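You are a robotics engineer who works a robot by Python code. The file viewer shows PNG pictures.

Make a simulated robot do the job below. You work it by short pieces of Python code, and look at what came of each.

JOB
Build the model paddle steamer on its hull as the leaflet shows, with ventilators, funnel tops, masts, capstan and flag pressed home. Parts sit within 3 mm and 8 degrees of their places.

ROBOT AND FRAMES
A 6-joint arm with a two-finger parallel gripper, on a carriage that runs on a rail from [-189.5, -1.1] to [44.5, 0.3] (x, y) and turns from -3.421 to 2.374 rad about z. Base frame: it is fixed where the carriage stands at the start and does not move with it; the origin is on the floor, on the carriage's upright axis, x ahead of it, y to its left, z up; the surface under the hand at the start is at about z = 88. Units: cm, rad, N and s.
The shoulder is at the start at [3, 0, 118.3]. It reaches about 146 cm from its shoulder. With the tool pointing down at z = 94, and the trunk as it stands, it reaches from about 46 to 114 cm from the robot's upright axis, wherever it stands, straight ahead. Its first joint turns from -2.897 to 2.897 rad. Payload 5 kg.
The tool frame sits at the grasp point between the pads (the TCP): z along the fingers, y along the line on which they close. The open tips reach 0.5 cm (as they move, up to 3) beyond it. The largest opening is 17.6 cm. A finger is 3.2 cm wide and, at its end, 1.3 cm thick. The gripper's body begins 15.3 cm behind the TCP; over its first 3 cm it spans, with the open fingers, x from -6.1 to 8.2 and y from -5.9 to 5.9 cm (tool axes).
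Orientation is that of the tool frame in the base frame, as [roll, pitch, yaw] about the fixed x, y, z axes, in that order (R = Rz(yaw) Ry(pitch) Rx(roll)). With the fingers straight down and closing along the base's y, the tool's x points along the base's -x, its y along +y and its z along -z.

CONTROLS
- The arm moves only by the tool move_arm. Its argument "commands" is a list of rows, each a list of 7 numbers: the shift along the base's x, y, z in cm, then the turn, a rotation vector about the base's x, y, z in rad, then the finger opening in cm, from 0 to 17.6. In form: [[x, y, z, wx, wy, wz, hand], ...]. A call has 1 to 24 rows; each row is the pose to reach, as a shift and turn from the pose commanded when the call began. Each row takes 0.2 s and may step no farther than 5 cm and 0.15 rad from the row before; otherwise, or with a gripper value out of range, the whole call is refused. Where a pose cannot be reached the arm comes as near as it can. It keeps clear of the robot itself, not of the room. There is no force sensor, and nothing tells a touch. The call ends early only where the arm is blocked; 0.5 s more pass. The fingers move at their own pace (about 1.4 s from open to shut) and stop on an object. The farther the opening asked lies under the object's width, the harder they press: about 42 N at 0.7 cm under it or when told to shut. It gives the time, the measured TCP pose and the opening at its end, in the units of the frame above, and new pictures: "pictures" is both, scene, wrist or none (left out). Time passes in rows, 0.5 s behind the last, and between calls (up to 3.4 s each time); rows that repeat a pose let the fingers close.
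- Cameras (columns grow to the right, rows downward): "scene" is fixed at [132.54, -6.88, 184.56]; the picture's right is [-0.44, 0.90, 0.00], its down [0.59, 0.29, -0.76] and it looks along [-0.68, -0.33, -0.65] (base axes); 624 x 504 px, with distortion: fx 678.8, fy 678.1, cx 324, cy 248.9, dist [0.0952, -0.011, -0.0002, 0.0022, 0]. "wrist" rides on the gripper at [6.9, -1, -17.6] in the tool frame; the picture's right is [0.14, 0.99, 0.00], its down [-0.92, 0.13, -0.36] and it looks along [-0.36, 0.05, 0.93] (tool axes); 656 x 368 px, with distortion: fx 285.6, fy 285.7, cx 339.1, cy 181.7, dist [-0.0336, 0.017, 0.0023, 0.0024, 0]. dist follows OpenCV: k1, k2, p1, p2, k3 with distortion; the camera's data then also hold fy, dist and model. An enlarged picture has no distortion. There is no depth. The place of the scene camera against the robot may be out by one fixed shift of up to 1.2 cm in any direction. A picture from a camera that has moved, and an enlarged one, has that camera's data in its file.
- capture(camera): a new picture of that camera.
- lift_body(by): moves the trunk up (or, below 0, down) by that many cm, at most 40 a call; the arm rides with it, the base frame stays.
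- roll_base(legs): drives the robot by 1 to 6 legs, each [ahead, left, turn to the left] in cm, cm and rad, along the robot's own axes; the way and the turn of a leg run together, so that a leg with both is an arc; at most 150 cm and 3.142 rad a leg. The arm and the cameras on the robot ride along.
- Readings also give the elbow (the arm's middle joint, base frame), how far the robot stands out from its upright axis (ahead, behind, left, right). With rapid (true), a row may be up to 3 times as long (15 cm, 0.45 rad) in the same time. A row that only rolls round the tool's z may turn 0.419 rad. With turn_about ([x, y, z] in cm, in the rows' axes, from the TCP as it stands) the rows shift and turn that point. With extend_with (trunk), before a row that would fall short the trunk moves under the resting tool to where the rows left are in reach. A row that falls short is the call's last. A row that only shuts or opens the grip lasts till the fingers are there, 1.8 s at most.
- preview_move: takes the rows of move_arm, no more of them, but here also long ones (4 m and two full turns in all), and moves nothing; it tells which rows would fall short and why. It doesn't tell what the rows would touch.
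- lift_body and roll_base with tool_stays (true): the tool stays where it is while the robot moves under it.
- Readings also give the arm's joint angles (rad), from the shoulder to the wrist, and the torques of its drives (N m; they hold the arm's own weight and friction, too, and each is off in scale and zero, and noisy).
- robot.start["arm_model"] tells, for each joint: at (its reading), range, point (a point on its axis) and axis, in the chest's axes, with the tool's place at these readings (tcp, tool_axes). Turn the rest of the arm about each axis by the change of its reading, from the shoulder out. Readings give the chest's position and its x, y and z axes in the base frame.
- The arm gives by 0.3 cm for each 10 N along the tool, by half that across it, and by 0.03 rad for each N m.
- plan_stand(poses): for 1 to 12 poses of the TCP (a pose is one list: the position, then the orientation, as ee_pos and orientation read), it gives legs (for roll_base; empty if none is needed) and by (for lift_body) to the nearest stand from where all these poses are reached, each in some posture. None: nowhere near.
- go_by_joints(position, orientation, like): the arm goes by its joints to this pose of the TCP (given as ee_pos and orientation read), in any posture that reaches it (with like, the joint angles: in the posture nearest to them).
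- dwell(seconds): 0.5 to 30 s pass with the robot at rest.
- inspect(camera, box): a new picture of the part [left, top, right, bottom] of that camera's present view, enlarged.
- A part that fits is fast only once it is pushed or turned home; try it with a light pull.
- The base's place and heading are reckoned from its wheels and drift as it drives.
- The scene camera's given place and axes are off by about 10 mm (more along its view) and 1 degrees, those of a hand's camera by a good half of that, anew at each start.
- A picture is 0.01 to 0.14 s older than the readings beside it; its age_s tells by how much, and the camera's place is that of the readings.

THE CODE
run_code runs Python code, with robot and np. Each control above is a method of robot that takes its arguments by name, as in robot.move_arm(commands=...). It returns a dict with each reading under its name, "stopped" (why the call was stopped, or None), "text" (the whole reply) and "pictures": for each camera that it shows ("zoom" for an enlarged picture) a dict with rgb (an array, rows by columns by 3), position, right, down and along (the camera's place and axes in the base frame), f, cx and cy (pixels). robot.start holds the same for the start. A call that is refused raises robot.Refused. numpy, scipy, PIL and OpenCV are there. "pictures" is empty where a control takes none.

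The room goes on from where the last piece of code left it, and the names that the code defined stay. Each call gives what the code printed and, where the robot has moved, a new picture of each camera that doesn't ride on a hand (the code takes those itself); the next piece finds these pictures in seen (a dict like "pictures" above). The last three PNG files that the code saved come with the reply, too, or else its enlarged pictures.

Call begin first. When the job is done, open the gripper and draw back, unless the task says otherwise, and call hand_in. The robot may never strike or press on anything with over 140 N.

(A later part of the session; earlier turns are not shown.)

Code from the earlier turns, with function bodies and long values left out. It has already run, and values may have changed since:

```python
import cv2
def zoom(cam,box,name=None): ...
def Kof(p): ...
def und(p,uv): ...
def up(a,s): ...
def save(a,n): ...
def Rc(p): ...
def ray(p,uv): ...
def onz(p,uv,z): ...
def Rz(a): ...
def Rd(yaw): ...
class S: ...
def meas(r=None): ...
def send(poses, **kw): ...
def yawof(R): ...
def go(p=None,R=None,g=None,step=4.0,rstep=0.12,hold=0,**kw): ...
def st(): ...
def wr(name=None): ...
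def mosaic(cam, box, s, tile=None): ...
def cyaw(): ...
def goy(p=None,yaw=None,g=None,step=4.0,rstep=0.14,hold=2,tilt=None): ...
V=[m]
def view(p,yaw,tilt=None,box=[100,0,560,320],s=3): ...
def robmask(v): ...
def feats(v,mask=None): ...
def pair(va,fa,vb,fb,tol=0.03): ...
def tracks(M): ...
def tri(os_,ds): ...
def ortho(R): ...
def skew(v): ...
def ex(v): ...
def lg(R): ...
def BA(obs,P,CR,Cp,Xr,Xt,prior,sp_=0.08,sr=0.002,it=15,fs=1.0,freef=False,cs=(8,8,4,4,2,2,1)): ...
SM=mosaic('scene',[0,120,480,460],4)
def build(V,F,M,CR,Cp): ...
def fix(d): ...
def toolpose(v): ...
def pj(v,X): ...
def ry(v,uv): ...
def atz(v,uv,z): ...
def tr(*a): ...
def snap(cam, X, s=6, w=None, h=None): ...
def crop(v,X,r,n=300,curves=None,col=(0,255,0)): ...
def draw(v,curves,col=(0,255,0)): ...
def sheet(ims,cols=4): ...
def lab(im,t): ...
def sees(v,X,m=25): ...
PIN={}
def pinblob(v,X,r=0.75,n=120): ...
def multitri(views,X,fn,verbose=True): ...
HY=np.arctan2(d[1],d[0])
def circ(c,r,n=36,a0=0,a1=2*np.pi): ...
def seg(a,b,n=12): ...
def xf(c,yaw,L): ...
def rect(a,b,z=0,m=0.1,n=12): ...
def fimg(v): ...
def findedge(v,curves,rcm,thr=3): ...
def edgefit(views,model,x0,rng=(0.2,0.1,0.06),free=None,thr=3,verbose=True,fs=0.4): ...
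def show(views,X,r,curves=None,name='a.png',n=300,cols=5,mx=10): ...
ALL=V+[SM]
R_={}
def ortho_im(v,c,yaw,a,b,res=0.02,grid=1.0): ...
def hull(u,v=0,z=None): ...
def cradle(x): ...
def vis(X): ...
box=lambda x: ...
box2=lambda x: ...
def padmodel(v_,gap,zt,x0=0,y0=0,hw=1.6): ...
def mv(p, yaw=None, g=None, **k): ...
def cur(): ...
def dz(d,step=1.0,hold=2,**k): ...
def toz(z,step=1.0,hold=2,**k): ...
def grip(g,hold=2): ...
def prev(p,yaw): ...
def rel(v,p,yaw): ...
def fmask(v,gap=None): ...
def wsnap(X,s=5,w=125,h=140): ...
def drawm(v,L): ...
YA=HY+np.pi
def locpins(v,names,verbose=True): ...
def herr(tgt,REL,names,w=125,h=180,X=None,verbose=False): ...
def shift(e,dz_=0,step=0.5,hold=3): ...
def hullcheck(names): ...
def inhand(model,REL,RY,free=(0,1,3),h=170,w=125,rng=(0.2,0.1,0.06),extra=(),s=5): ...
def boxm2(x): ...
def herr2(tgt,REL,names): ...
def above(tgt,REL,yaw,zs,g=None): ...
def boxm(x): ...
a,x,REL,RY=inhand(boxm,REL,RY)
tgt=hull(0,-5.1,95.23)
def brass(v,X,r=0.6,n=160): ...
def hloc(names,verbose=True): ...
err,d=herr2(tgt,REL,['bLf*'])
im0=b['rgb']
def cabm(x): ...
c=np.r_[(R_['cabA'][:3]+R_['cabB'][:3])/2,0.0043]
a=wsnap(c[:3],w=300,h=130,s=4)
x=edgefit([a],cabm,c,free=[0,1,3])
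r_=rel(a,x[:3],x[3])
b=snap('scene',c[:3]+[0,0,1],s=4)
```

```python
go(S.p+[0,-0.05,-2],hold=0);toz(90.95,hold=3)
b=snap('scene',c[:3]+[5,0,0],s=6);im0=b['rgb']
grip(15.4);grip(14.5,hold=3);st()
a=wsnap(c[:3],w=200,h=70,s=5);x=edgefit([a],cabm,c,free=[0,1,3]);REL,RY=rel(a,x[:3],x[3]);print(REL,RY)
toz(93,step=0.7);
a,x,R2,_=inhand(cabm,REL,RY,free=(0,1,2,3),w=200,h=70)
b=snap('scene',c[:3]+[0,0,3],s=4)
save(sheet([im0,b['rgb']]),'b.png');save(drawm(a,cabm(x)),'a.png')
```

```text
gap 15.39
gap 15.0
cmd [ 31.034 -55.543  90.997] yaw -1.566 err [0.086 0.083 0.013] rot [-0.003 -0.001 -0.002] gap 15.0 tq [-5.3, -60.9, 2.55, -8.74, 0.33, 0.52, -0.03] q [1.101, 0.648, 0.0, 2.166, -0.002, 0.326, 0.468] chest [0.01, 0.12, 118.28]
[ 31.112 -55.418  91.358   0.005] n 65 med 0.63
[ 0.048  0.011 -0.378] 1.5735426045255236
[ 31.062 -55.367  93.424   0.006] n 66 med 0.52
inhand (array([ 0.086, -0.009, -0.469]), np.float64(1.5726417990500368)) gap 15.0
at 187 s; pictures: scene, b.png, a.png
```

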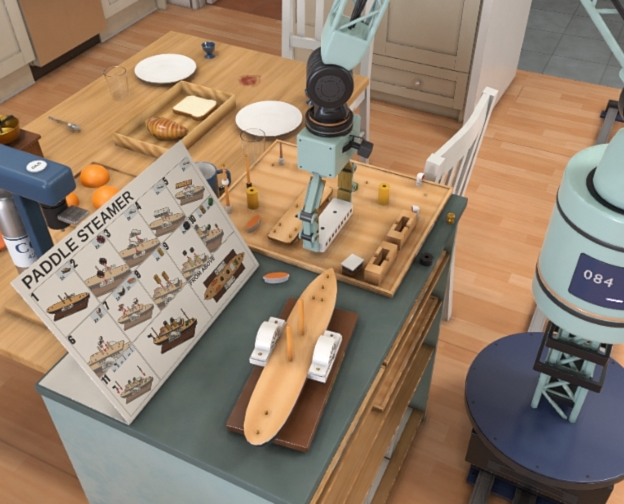

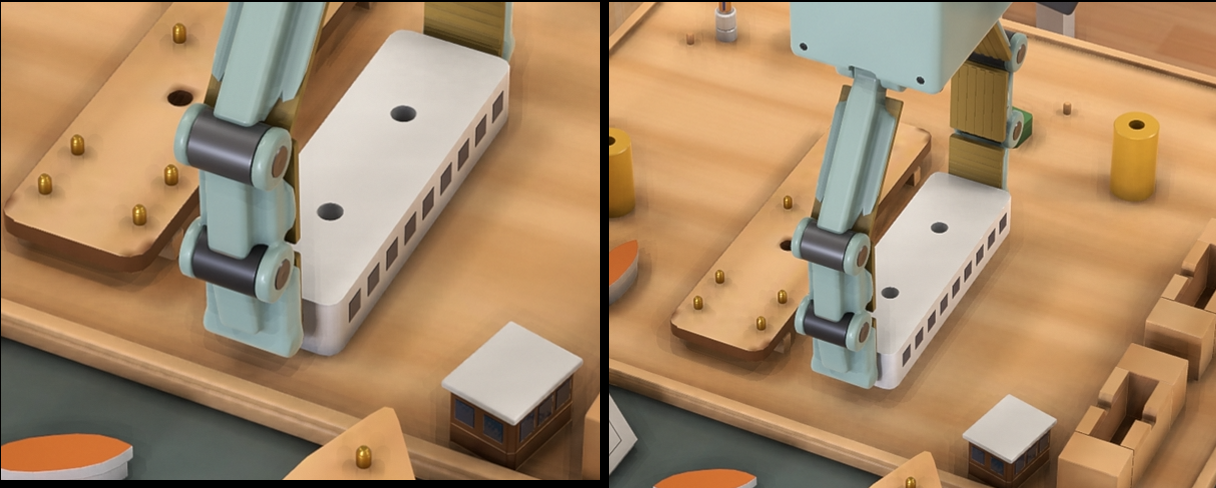

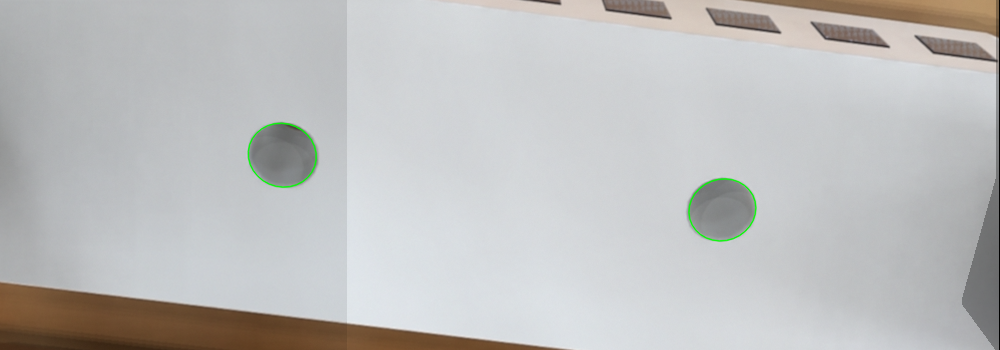

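```python
toz(111,step=3)
def cabm2(x): return xf(x[:3],x[3],[circ([s*3,0,0],x[4],30) for s in(1,-1)])
a,x,R2,RY=inhand(cabm2,REL,RY,free=(0,1,2,3,4),w=200,h=70,extra=(0.46,))
REL[2]=(REL[2]+R2[2])/2
a,x,REL,RY=inhand(cabm2,REL,RY,free=(0,1,3,4),w=200,h=70,extra=(0.46,))
tgt=hull(0,0,94.55+2.4)
above(tgt,REL,YA-RY,9.4)
err,d=herr2(tgt,REL,['bRf*','bRa*'])
b=snap('scene',hull(0,0,103),s=5);a=wsnap(tgt+[0,0,6],w=260,h=140,s=4)
save(b['rgb'],'b.png');save(a['rgb'],'a.png')
```

```text
[ 31.087 -55.368 111.44    0.006   0.466] n 66 med 0.17
inhand (array([ 0.055, -0.005, -0.395]), np.float64(1.5728485574877755)) gap 15.0
[ 31.087 -55.372 111.431   0.006   0.466] n 65 med 0.3
inhand (array([ 0.051, -0.005, -0.386]), np.float64(1.572674258285554)) gap 15.0
   bRf* [-0.038  0.028]   bRa* [-0.072  0.01 ] err [ 0.086 -0.04   9.393] dyaw -0.0015 z-cmd -0.014 gap 15.0 tq -67.56 [-18.12, 0.12, 0.77, 0.45]
at 193 s; pictures: scene, b.png, a.png
```

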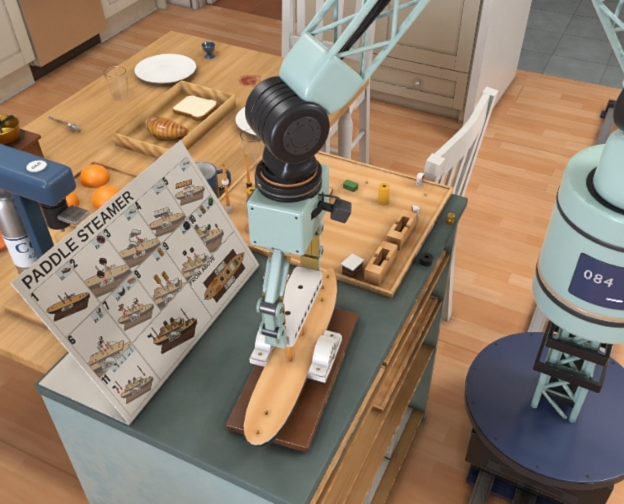

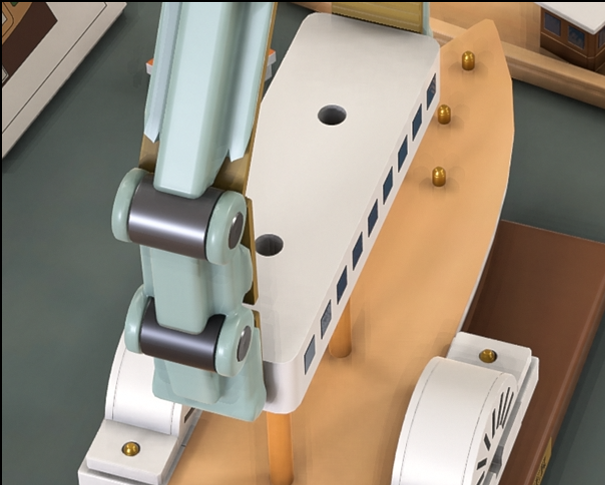

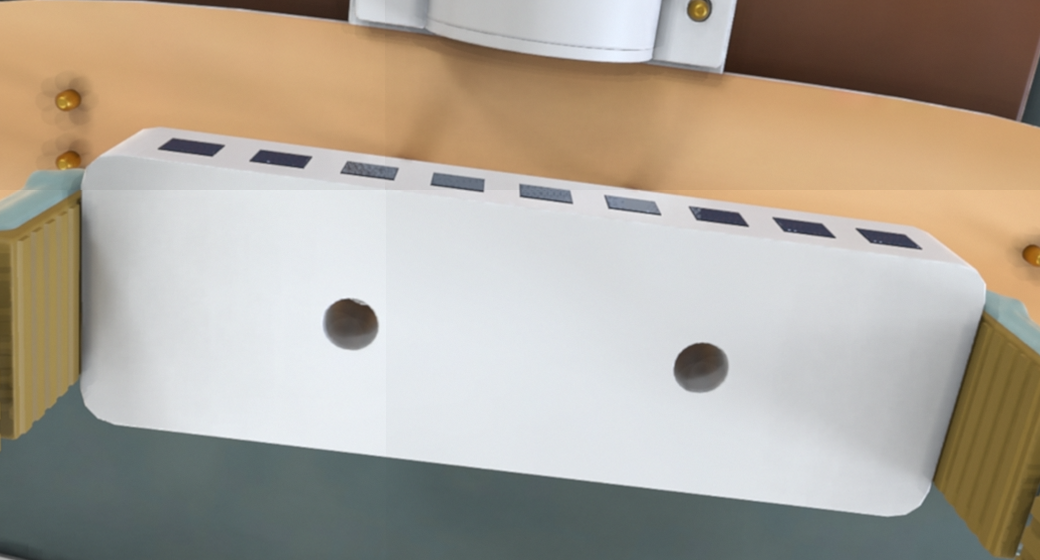

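```python
N_=['bRf*','bRa*']
shift(err*0.5,-0.5,step=0.3)
err,d=herr2(tgt,REL,N_)
shift(err*0.5,-0.8,step=0.25)
err,d=herr2(tgt,REL,N_)
a,x,_,_=inhand(cabm2,REL,RY,free=(0,1,2,3,4),w=200,h=70,extra=(0.46,))
b=snap('scene',hull(0,0,103),s=5)
save(sheet([b['rgb'],a['rgb']],1),'b.png')
```

```text
bRf* [-0.019  0.03 ]   bRa* [-0.049  0.003] err [-0.021 -0.023  8.868] dyaw -0.0015 z-cmd -0.064 gap 15.0 tq -68.12 [-15.98, -0.05, 0.59, 0.21]
   bRf* [-0.018  0.048]   bRa* [-0.061  0.023] err [-0.01  -0.016  8.078] dyaw -0.0015 z-cmd -0.044 gap 15.0 tq -68.49 [-17.38, 0.05, 0.59, 0.15]
[ 65.518 -44.688 105.018   0.149   0.464] n 67 med 0.19
inhand (array([ 0.049, -0.004, -0.376]), np.float64(1.5743489614103776)) gap 15.0
at 195 s; pictures: scene, b.png
```

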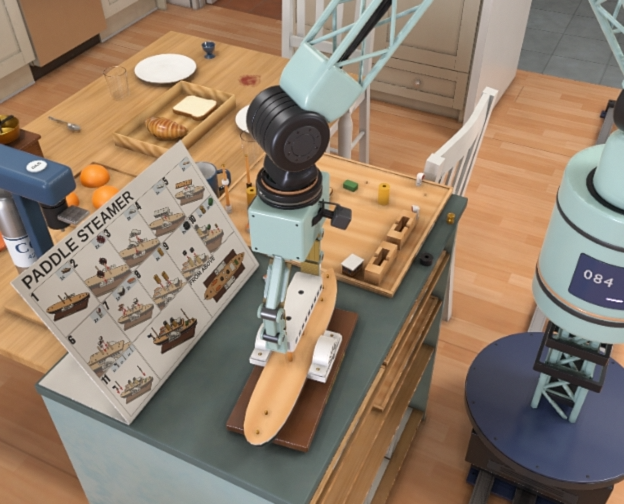

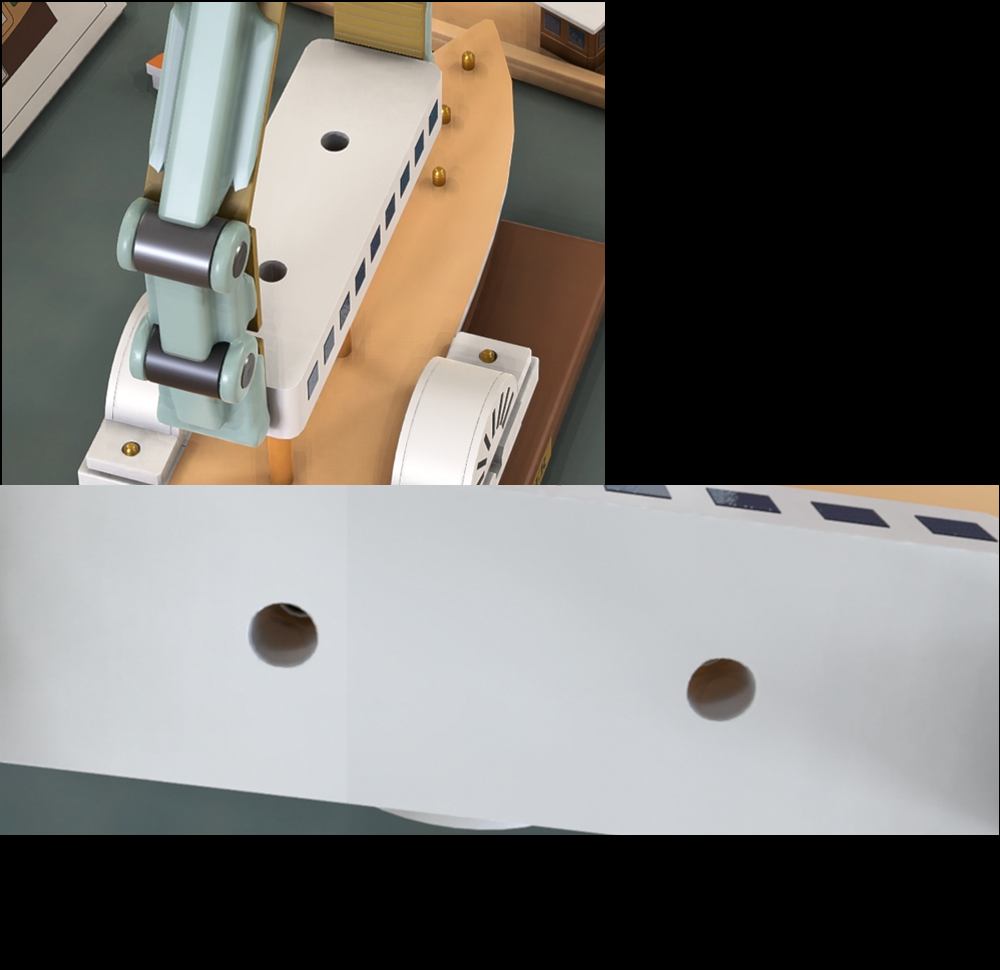

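```python
def slide(tgt,REL,N_,steps,gain=0.4,lim=0.3):
    global err,d
    for s_ in steps:
        dd=min(s_,err[2]-0.0)
        shift(err*gain,-dd,step=min(0.5,max(0.15,dd/3)))
        err,d=herr2(tgt,REL,N_)
        if meas()[0][2]-cur()[2]>lim: print('RESIST');break
slide(tgt,REL,N_,[1.2,2,2,2,2])
b=snap('scene',hull(0,0,97),s=5);a=wsnap(tgt,w=260,h=160,s=4)
save(sheet([b['rgb'],a['rgb']],2),'b.png')
```

```text
bRf* [0.022 0.037]   bRa* [-0.016  0.008] err [0.074 0.001 6.903] dyaw -0.0015 z-cmd 0.006 gap 15.0 tq -69.02 [-16.39, 0.17, 0.54, 0.37]
   bRf* [-0.046  0.04 ]   bRa* [-0.085  0.004] err [0.002 0.031 4.883] dyaw -0.0005 z-cmd -0.034 gap 15.0 tq -68.89 [-14.97, 0.38, 1.03, 0.26]
   bRf* [-0.047  0.037]   bRa* [-0.12   0.006] err [0.04  0.01  2.873] dyaw -0.0015 z-cmd -0.054 gap 15.0 tq -70.22 [-15.11, 0.06, 0.64, 0.35]
   bRf* [-0.013  0.071]   bRa* [-0.065  0.048] err [-0.038  0.011  0.903] dyaw -0.0015 z-cmd 0.006 gap 15.0 tq -72.19 [-13.9, 0.08, 0.59, 0.09]
   bRf* [-0.02  0.03]   bRa* [-0.086 -0.004] err [-0.007  0.009  0.072] dyaw -0.0015 z-cmd 0.149 gap 15.0 tq -66.35 [-12.59, 0.42, 0.53, -0.2]
at 204 s; pictures: scene
```

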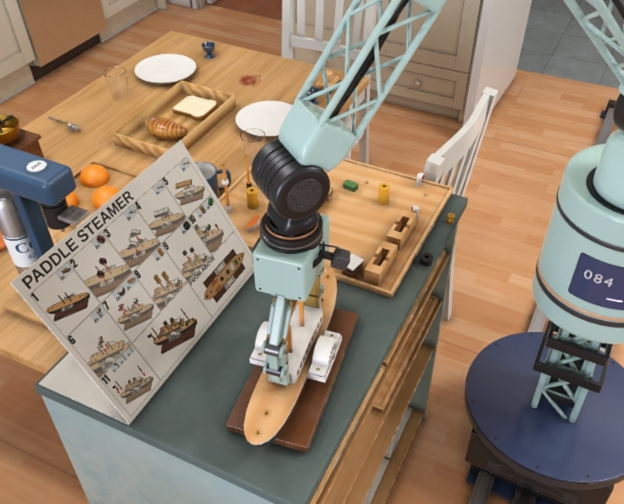

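```python
grip(16.0);toz(100,step=1);toz(111,step=3)
b=snap('scene',hull(0,0,97),s=4);a=wsnap(tgt,w=200,h=120,s=4)
x=edgefit([a,b],box,[*tgt,HY,7.5,2.4],free=[0,1,2,3]);print(tgt)
save(sheet([draw(b,box(x)),draw(a,box(x))],2),'b.png')
DK0=(R_['dkA'][:3]+R_['dkB'][:3])/2;DKY=0.0047+np.pi
DP={}
for n,u in [('bo1',(825,292)),('bo2',(914,304)),('bo3',(816,350)),('bo4',(903,361)),('ve1',(795,511)),('ve2',(864,520)),('w1',(785,656)),('w2',(821,659))]:
    X=multitri(ALL,atz(V[9],u,91.07)[0],pinblob,False);DP[n]=Rz(-DKY)@(X-DK0);print(n,DP[n])
```

```text
gap 16.04
[ 65.562 -44.607  97.073  -2.996   7.5     2.4  ] n 86 med 0.25
[ 65.567 -44.705  96.95 ]
bo1 [-9.696 -1.905  0.226]
bo2 [-9.699  1.903  0.233]
bo3 [-7.299 -1.908  0.228]
bo4 [-7.298  1.9    0.234]
ve1 [ 0.008 -1.609  0.236]
ve2 [0.007 1.603 0.235]
w1 [ 7.409 -0.894  0.221]
w2 [7.411 0.901 0.24 ]
at 209 s; pictures: scene, b.png
```

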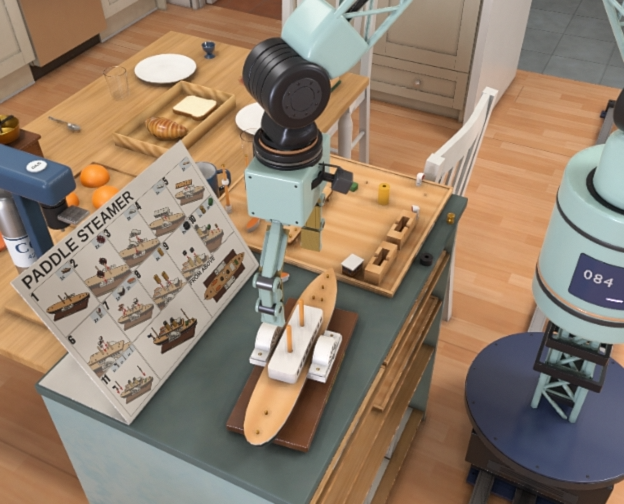

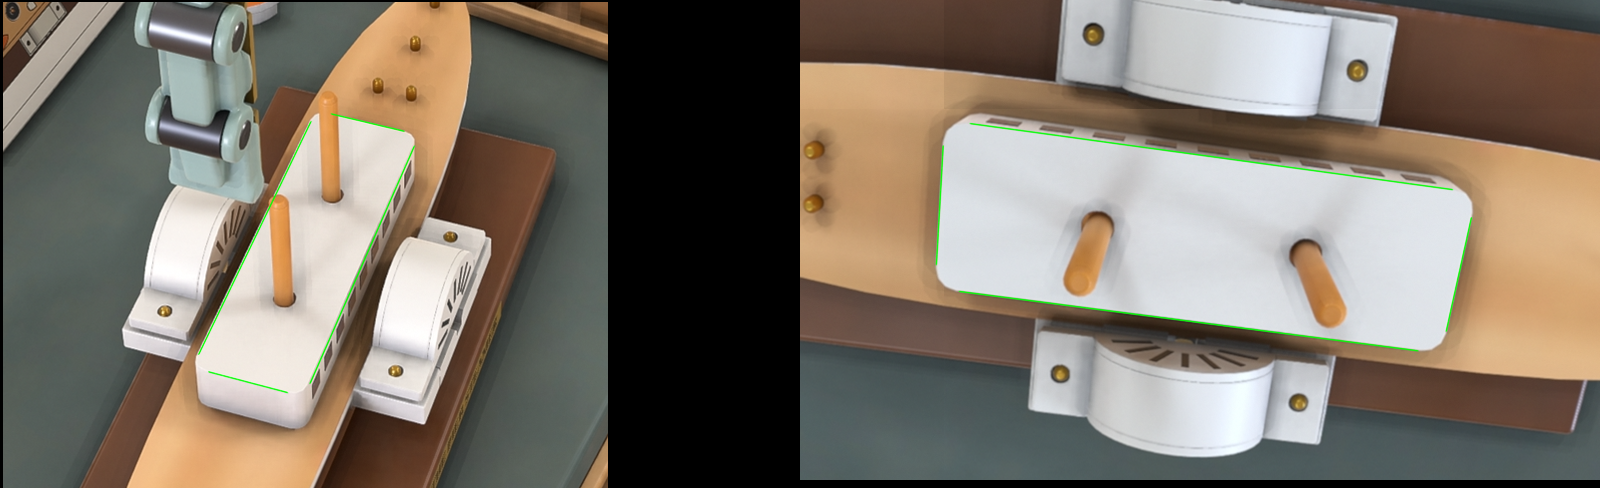

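```python
HZ=94.64
def dkm(x): return xf(x[:3],x[3],[circ([s*3,0,0],0.462,30) for s in(1,-1)])
c=np.r_[DK0,0.0047]
mv([DK0[0]+3.9,DK0[1]+0.018,111],c[3],g=6.9);toz(96,step=2.5,hold=3);st()
a=wsnap(c[:3],w=125,h=170,s=5);x=edgefit([a],dkm,c,free=[0,1,3]);r_=rel(a,x[:3],x[3]);print(r_)
b=snap('scene',c[:3]+[5,0,1],s=5)
save(sheet([drawm(a,dkm(x)),b['rgb']]),'b.png')
def dke(x): return xf(x[:3],x[3],[seg([-4,2.876,x[4]],[4,2.876,x[4]],30),seg([10.69,-2,x[4]],[10.69,2,x[4]],20)])
save(crop(SM,R_['dk'][:3]+[9,2,0],3,600,dke([*R_['dk'][:4],0])+dke([*R_['dk'][:4],-0.8])),'c.png')
```

```text
cmd [ 31.066 -63.497  96.047] yaw 0.005 err [-0.066  0.147 -0.037] rot [0.002 0.001 0.002] gap 6.84 tq [-3.79, -64.57, 2.78, -12.41, 0.11, 0.36, 0.38] q [1.154, 0.634, 0.0, 1.988, -0.002, 0.522, -1.159] chest [0.01, 0.13, 118.28]
[ 27.24  -63.468  90.754   0.004] n 58 med 0.36
(array([ 3.814, -0.061,  5.255]), np.float64(-0.0021351296253913077))
at 213 s; pictures: scene, b.png, c.png
```

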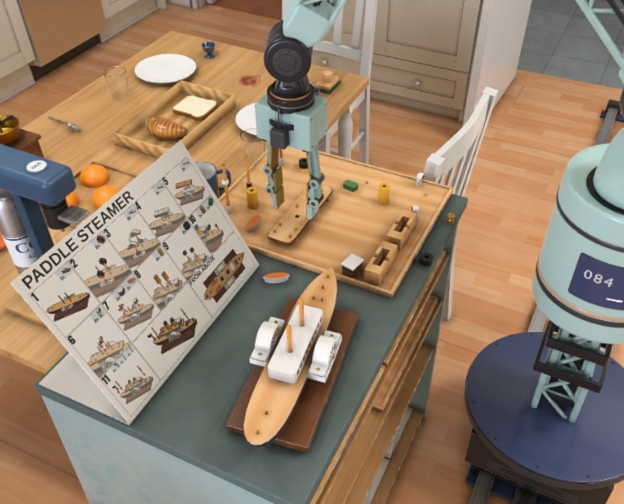

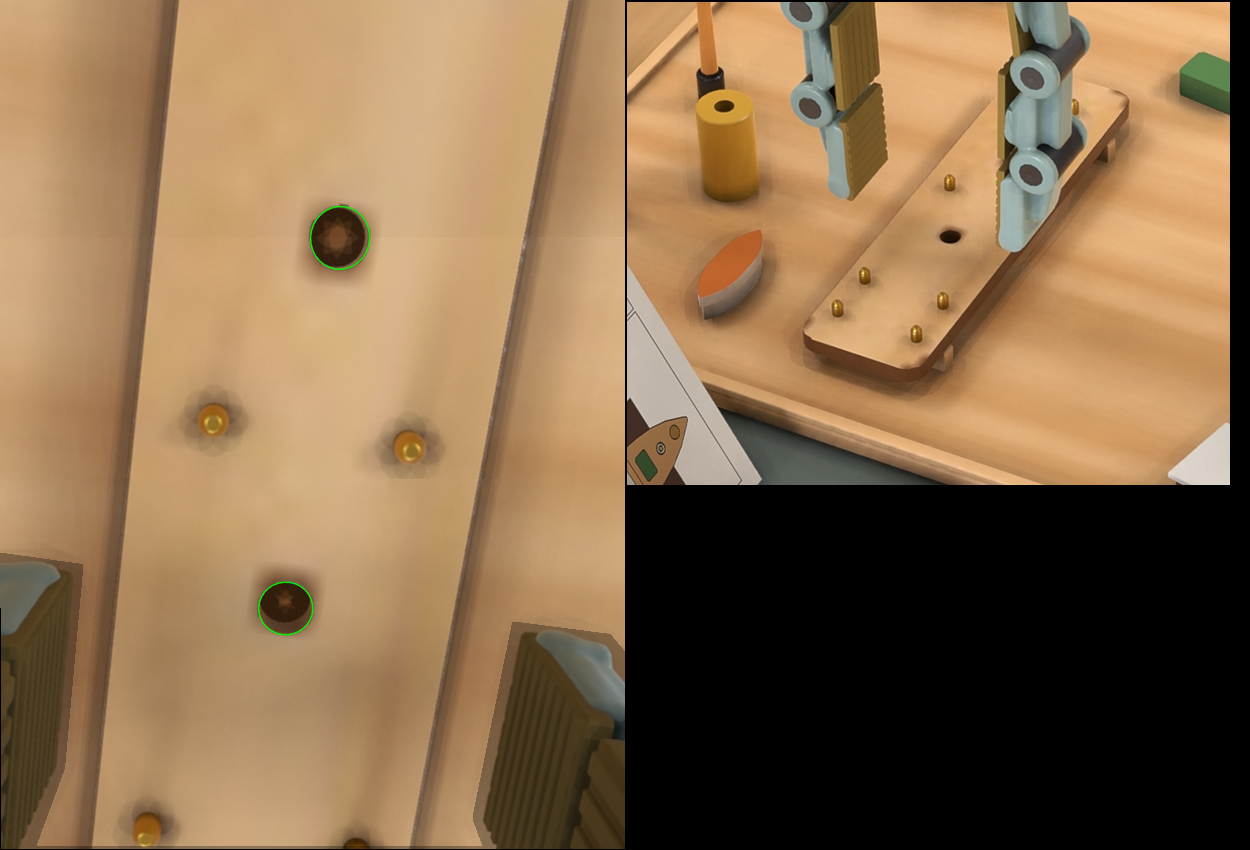

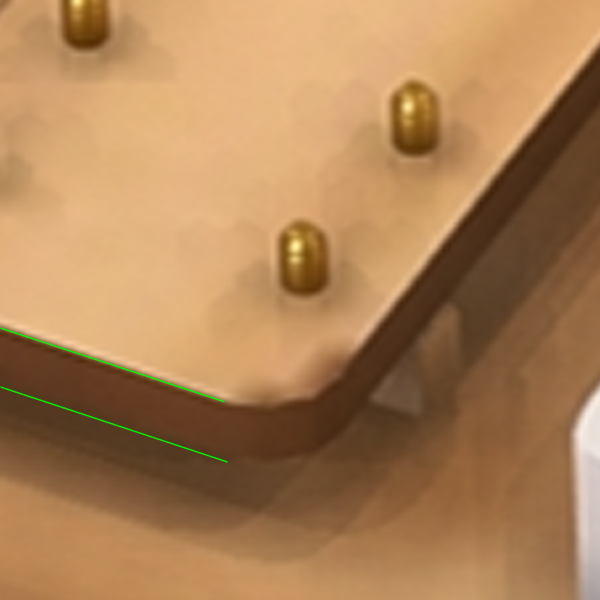

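```python
go(S.p+[0.05,-0.03,-1.5],hold=0);toz(92.45,hold=3)
grip(6.2);grip(5.1,hold=3);st()
a=wsnap(c[:3],w=100,h=140,s=5);x=edgefit([a],dkm,c,free=[0,1,3]);REL,RY=rel(a,x[:3],x[3]);print(REL,RY)
toz(95,step=0.7);toz(111,step=3)
a,x,R2,_=inhand(dkm,REL,RY,free=(0,1,2,3),w=100,h=140)
b=snap('scene',x[:3],s=4)
dfull=lambda x:dkm(x)+xf(x[:3],x[3],[l+[0.93,0,0] for l in rect(10.69,2.876,m=0.9)])
save(sheet([drawm(a,dfull(x)),draw(b,dfull(x))]),'b.png')
```

```text
gap 6.17
gap 5.74
cmd [ 31.116 -63.527  92.497] yaw 0.005 err [ 0.124  0.167 -0.037] rot [-0.001  0.002  0.003] gap 5.74 tq [-5.16, -64.3, 1.81, -10.24, 0.32, 0.48, 0.53] q [1.152, 0.682, 0.0, 1.997, -0.002, 0.463, -1.155] chest [0.01, 0.12, 118.28]
[ 27.233 -63.44   90.754   0.006] n 58 med 0.49
[3.967 0.001 1.709] -0.001926329732738541
[ 27.18  -63.421 109.281   0.007] n 59 med 0.57
inhand (array([ 3.985, -0.001,  1.642]), np.float64(0.0014812596124951227)) gap 5.74
at 221 s; pictures: scene, b.png
```

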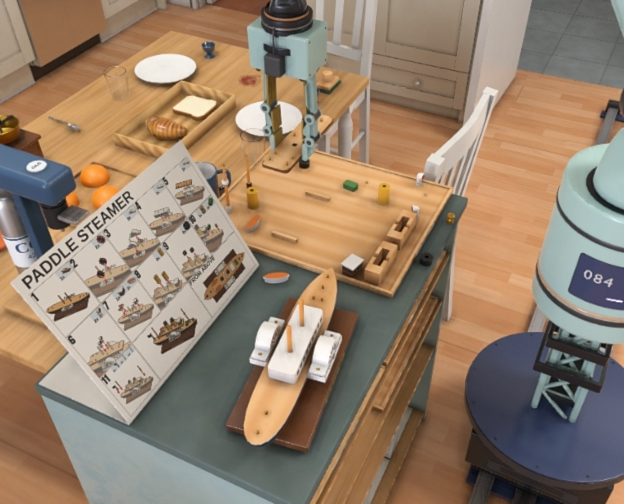

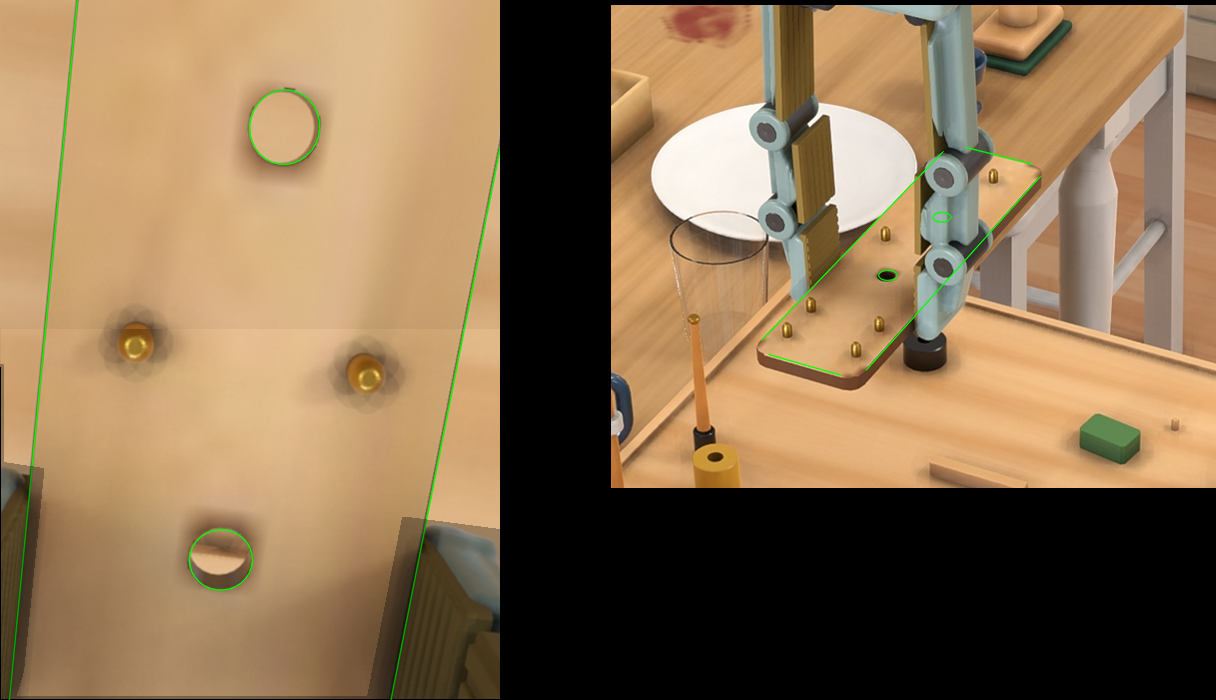

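```python
REL[2]=1.69
a,x,REL,RY=inhand(dfull,REL,0,free=(0,1,3),w=125,h=170,rng=(0.08,0.05))
tgt=hull(0,0,97.04+0.8)
mv([40,-55,111],0.1)
above(tgt,REL,YA-RY,7.0)
N_=['bLf*']
err,d=herr2(tgt,REL,N_)
b=snap('scene',hull(0,0,103),s=5);a=wsnap(tgt+[0,0,7],w=200,h=200,s=4)
save(sheet([b['rgb'],a['rgb']]),'b.png')
```

```text
[ 27.191 -63.412 109.233   0.007] n 65 med 0.68
inhand (array([3.974, 0.008, 1.69 ]), np.float64(0.0011313063219087205)) gap 5.74
   bLf* [-0.054  0.029] err [0.077 0.004 6.985] dyaw -0.0018 z-cmd -0.030 gap 5.74 tq -69.75 [-17.37, 0.18, 0.52, 0.55]
at 225 s; pictures: scene, b.png
```

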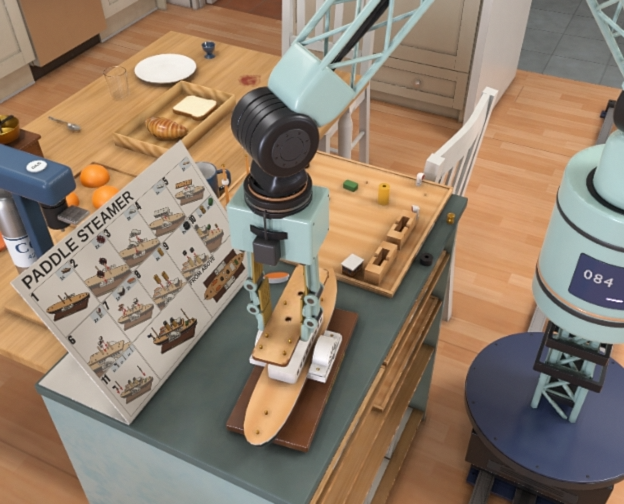

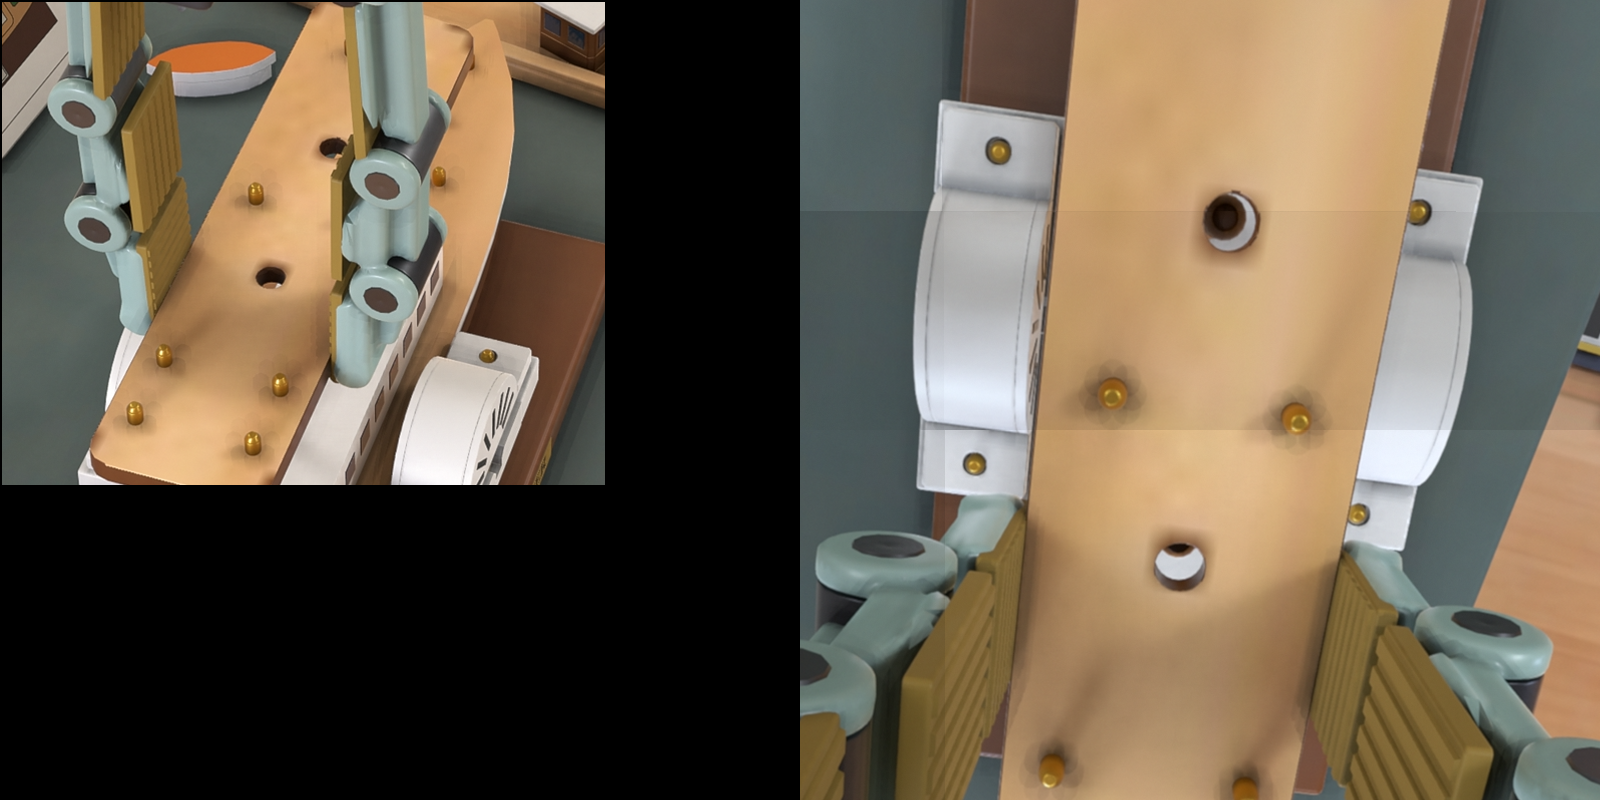

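```python
N_=['bLf*','bLa*']
slide(tgt,REL,N_,[0.55,0.5,0.7],gain=0.5)
b=snap('scene',hull(0,0,103),s=5);a=wsnap(tgt+[0,0,5],w=125,h=150,s=5)
save(sheet([b['rgb'],a['rgb']]),'b.png')
```

```text
bLf* [-0.032 -0.012]   bLa* [-0.064 -0.009] err [ 0.052 -0.002  6.5  ] dyaw -0.0018 z-cmd 0.100 gap 5.74 tq -70.1 [-17.09, 0.13, 0.47, 0.5]
   bLf* [0.024 0.02 ]   bLa* [-0.021  0.021] err [-0.01  -0.048  5.94 ] dyaw -0.0018 z-cmd -0.020 gap 5.74 tq -70.53 [-17.23, 0.1, 0.27, 0.3]
   bLf* [0.009 0.056]   bLa* [-0.036  0.062] err [-0.018  0.005  5.235] dyaw -0.0018 z-cmd -0.030 gap 5.74 tq -70.12 [-17.74, 0.02, 0.36, 0.55]
at 230 s; pictures: scene, b.png
```

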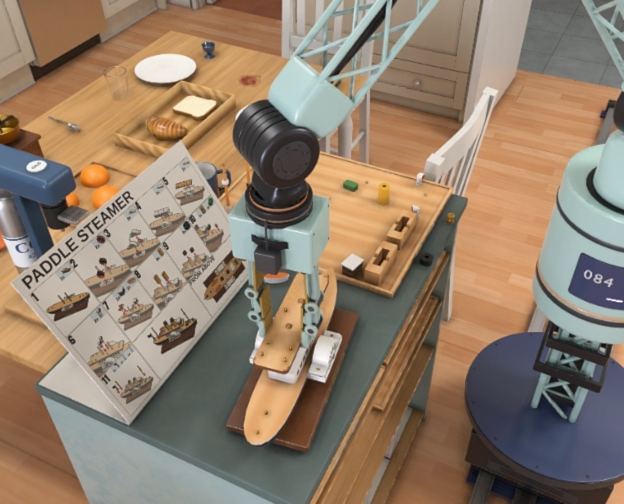

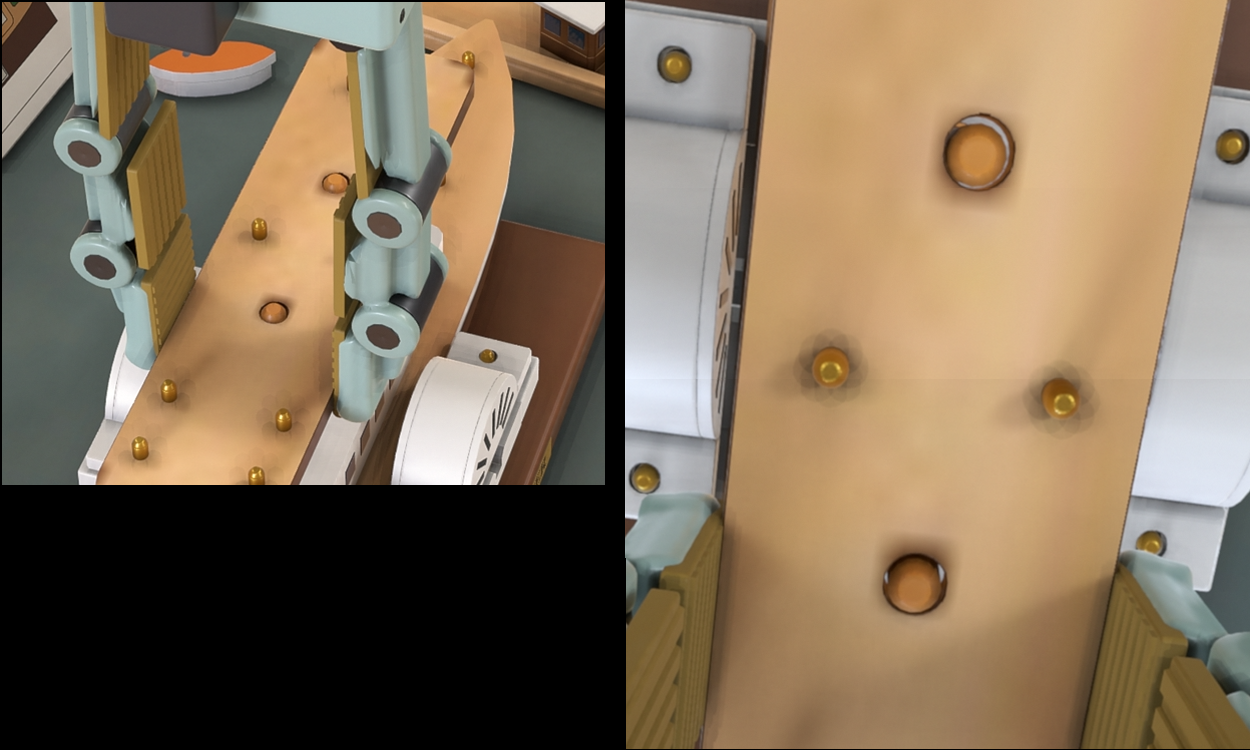

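```python
N_=['bLf*','bRf*']
slide(tgt,REL,N_,[2,2.3],gain=0.4)
b=snap('scene',hull(-3,-3,97),s=6)
def arch(x): 
    t=np.linspace(0.35,np.pi-0.35,30)
    return [np.array([hull(x[1]*np.cos(k),-6.45,x[0]+x[1]*np.sin(k)) for k in t])]
ar=edgefit([b],arch,[94.7,2.85])
save(draw(b,arch(ar)),'b.png')
```

```text
bLf* [-0.     0.074]   bRf* [-0.014  0.051] err [-0.016  0.006  3.265] dyaw -0.0018 z-cmd 0.030 gap 5.74 tq -70.95 [-17.8, 0.11, 0.7, 0.47]
   bLf* [ 0.021 -0.015]   bRf* [ 0.006 -0.022] err [-0.018  0.016  0.96 ] dyaw -0.0018 z-cmd 0.020 gap 5.74 tq -71.53 [-16.11, 0.39, 0.76, 0.3]
[94.462  2.981] n 25 med 0.21
at 233 s; pictures: scene, b.png
```

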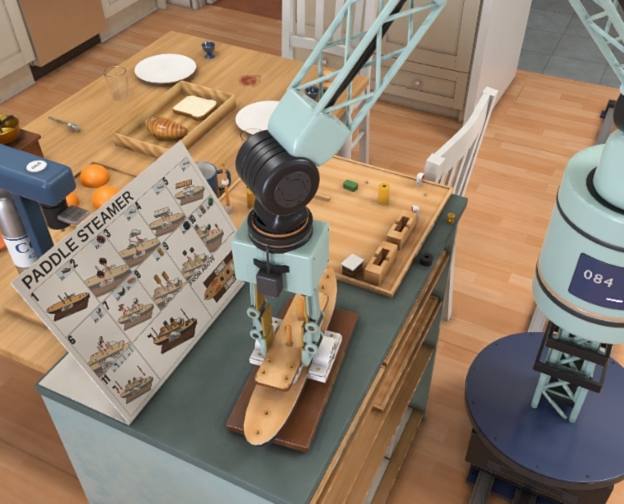

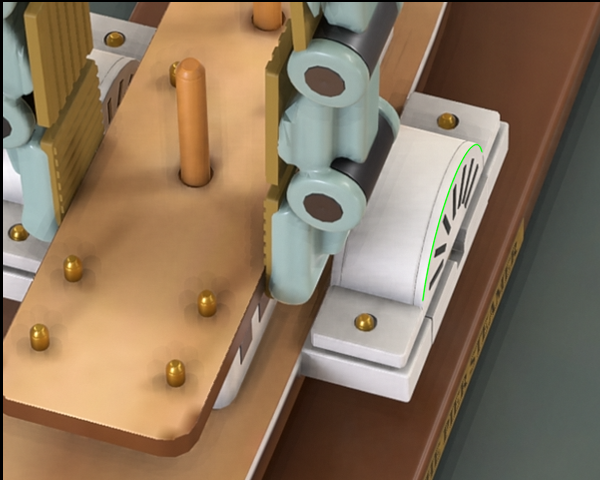

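```python
slide(tgt,REL,N_,[1.0],gain=0.4)
grip(6.6);toz(103,step=1);toz(110,step=3)
UZ=97.84
for n in DP: PIN[n]=hull(DP[n][0],DP[n][1],UZ+0.233)
def survey(names,yaw,p,refs=('flag','aft','hL','hR','fore','cap'),w=200,h=330,g=None):
    mv(p,yaw,g,hold=3)
    a=fmask(fix(mosaic('wrist',[340-w//2,0,340+w//2,h],5)))
    return a
grip(12)
a1=survey(None,YA,hull(1,0,110))
d=locpins(a1,['flag','aft','hL','hR','fore','cap'])
print(d);locpins(a1,list(DP))
b=snap('scene',hull(0,0,97),s=3.2)
locpins(b,list(DP))
save(sheet([cv2.resize(a1['rgb'],None,fx=.6,fy=.6,interpolation=cv2.INTER_AREA),b['rgb']]),'b.png')
```

```text
bLf* [-0.05   0.014]   bRf* [-0.014  0.002] err [-0.036  0.011  0.029] dyaw -0.0038 z-cmd 0.070 gap 5.74 tq -70.42 [-14.25, 0.05, 0.94, 0.19]
gap 6.59
gap 11.97
  flag [ 0.105 -0.025]
  aft [ 0.082 -0.027]
  hL [0.138 0.018]
  hR [ 0.142 -0.021]
[ 0.122 -0.023  0.   ]
  bo1 [ 0.068 -0.033]
  bo2 [ 0.056 -0.029]
  bo3 [ 0.061 -0.028]
  bo4 [ 0.05  -0.022]
  ve1 [ 0.063 -0.003]
  ve2 [0.042 0.012]
  w1 [0.069 0.037]
  w2 [0.061 0.041]
  bo1 [-0.021 -0.039]
  bo2 [-0.042 -0.039]
  bo3 [-0.028 -0.034]
  bo4 [-0.044 -0.037]
  ve1 [-0.036 -0.023]
  w1 [-0.055  0.002]
  w2 [-0.06  -0.005]
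at 241 s; pictures: scene, b.png
```

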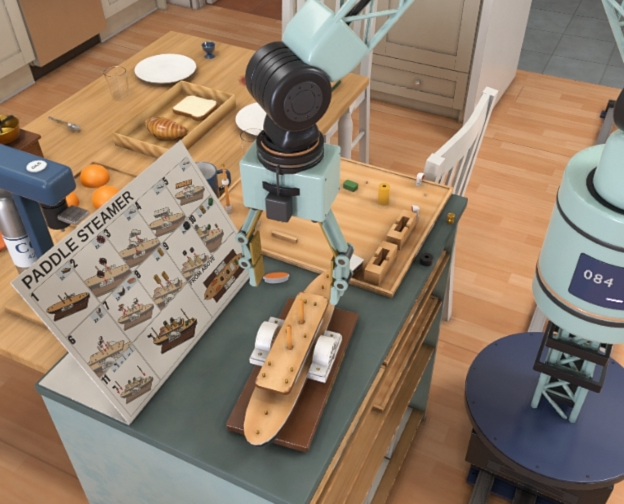

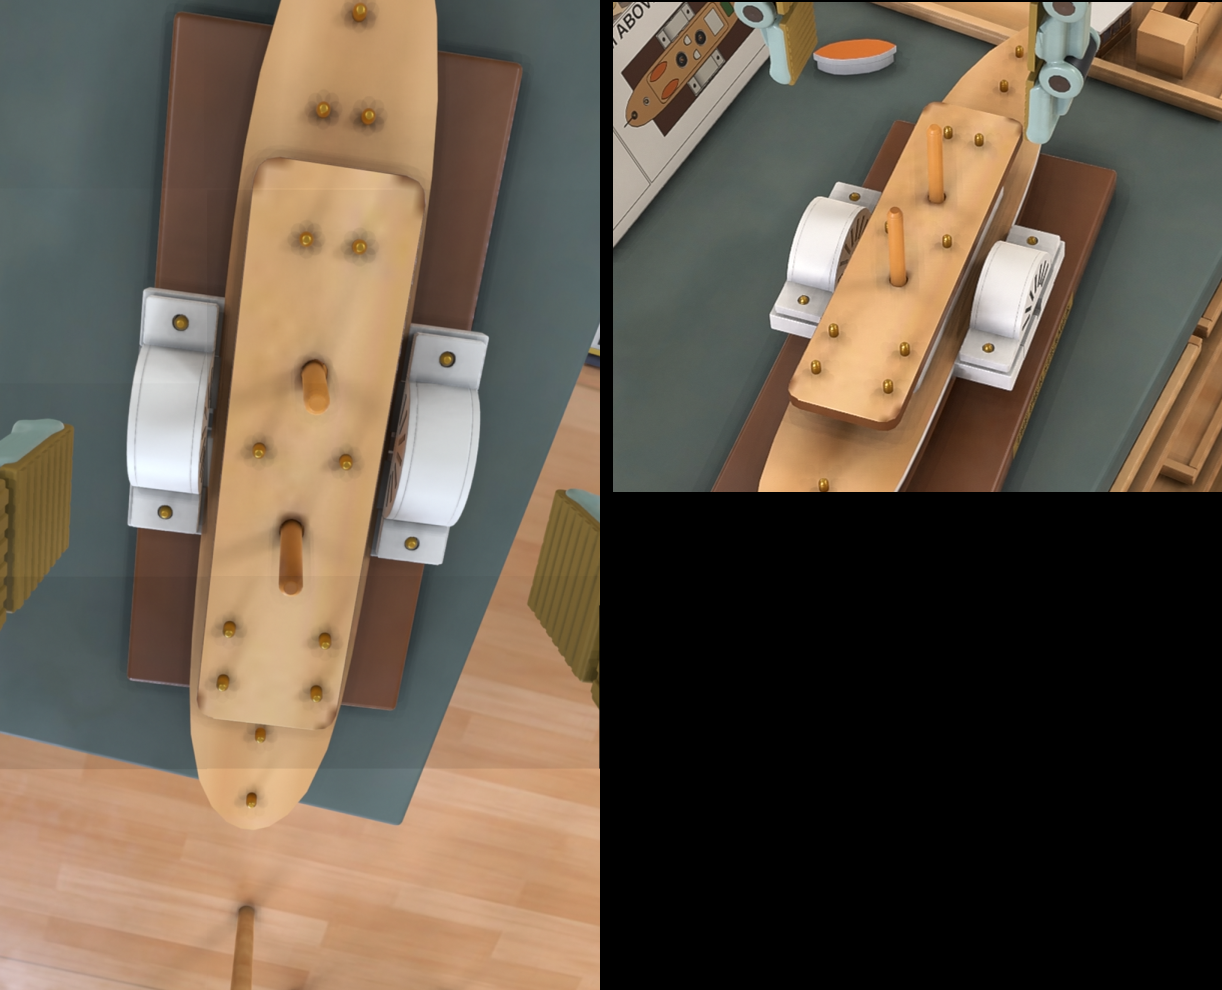

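```python
for n in DP:
    PIN[n]=hull(DP[n][0],DP[n][1],UZ+0.233)+np.array([-0.045,-0.003+0.0035*DP[n][0],0])
UY=HY-0.0035
show(ALL,R_['v1']+[0,0,1.3],2.5,None,'a.png',mx=15)
show(ALL,R_['v2']+[0,0,1.0],2.5,None,'b.png',mx=15);
for p_ in ([5.5,-44.2,92.3],[17.3,-40.7,92.3],[28.8,-33.9,91],[14,-33.7,91]): print(prev(p_,0))
```

```text
every row is in reach
every row is in reach
would fall short: row 1 (row 1: joint 3 at its end (1 is at the shoulder); short by 1.3 cm and 0.0 rad; the last pose is in reach with the trunk moved by -5.0 cm; with extend_with the robot looks for a place from which the rows are in reach)
would fall short: row 1 (row 1: joint 3 at its end (1 is at the shoulder); short by 12.8 cm and 0.035 rad; no clear posture reaches the last pose from here; it does with the tool turned by [0.262, 0.0, 0.0] rad about the base axes; with extend_with the robot looks for a place from which the rows are in reach)
at 241 s; pictures: scene, a.png, b.png
```

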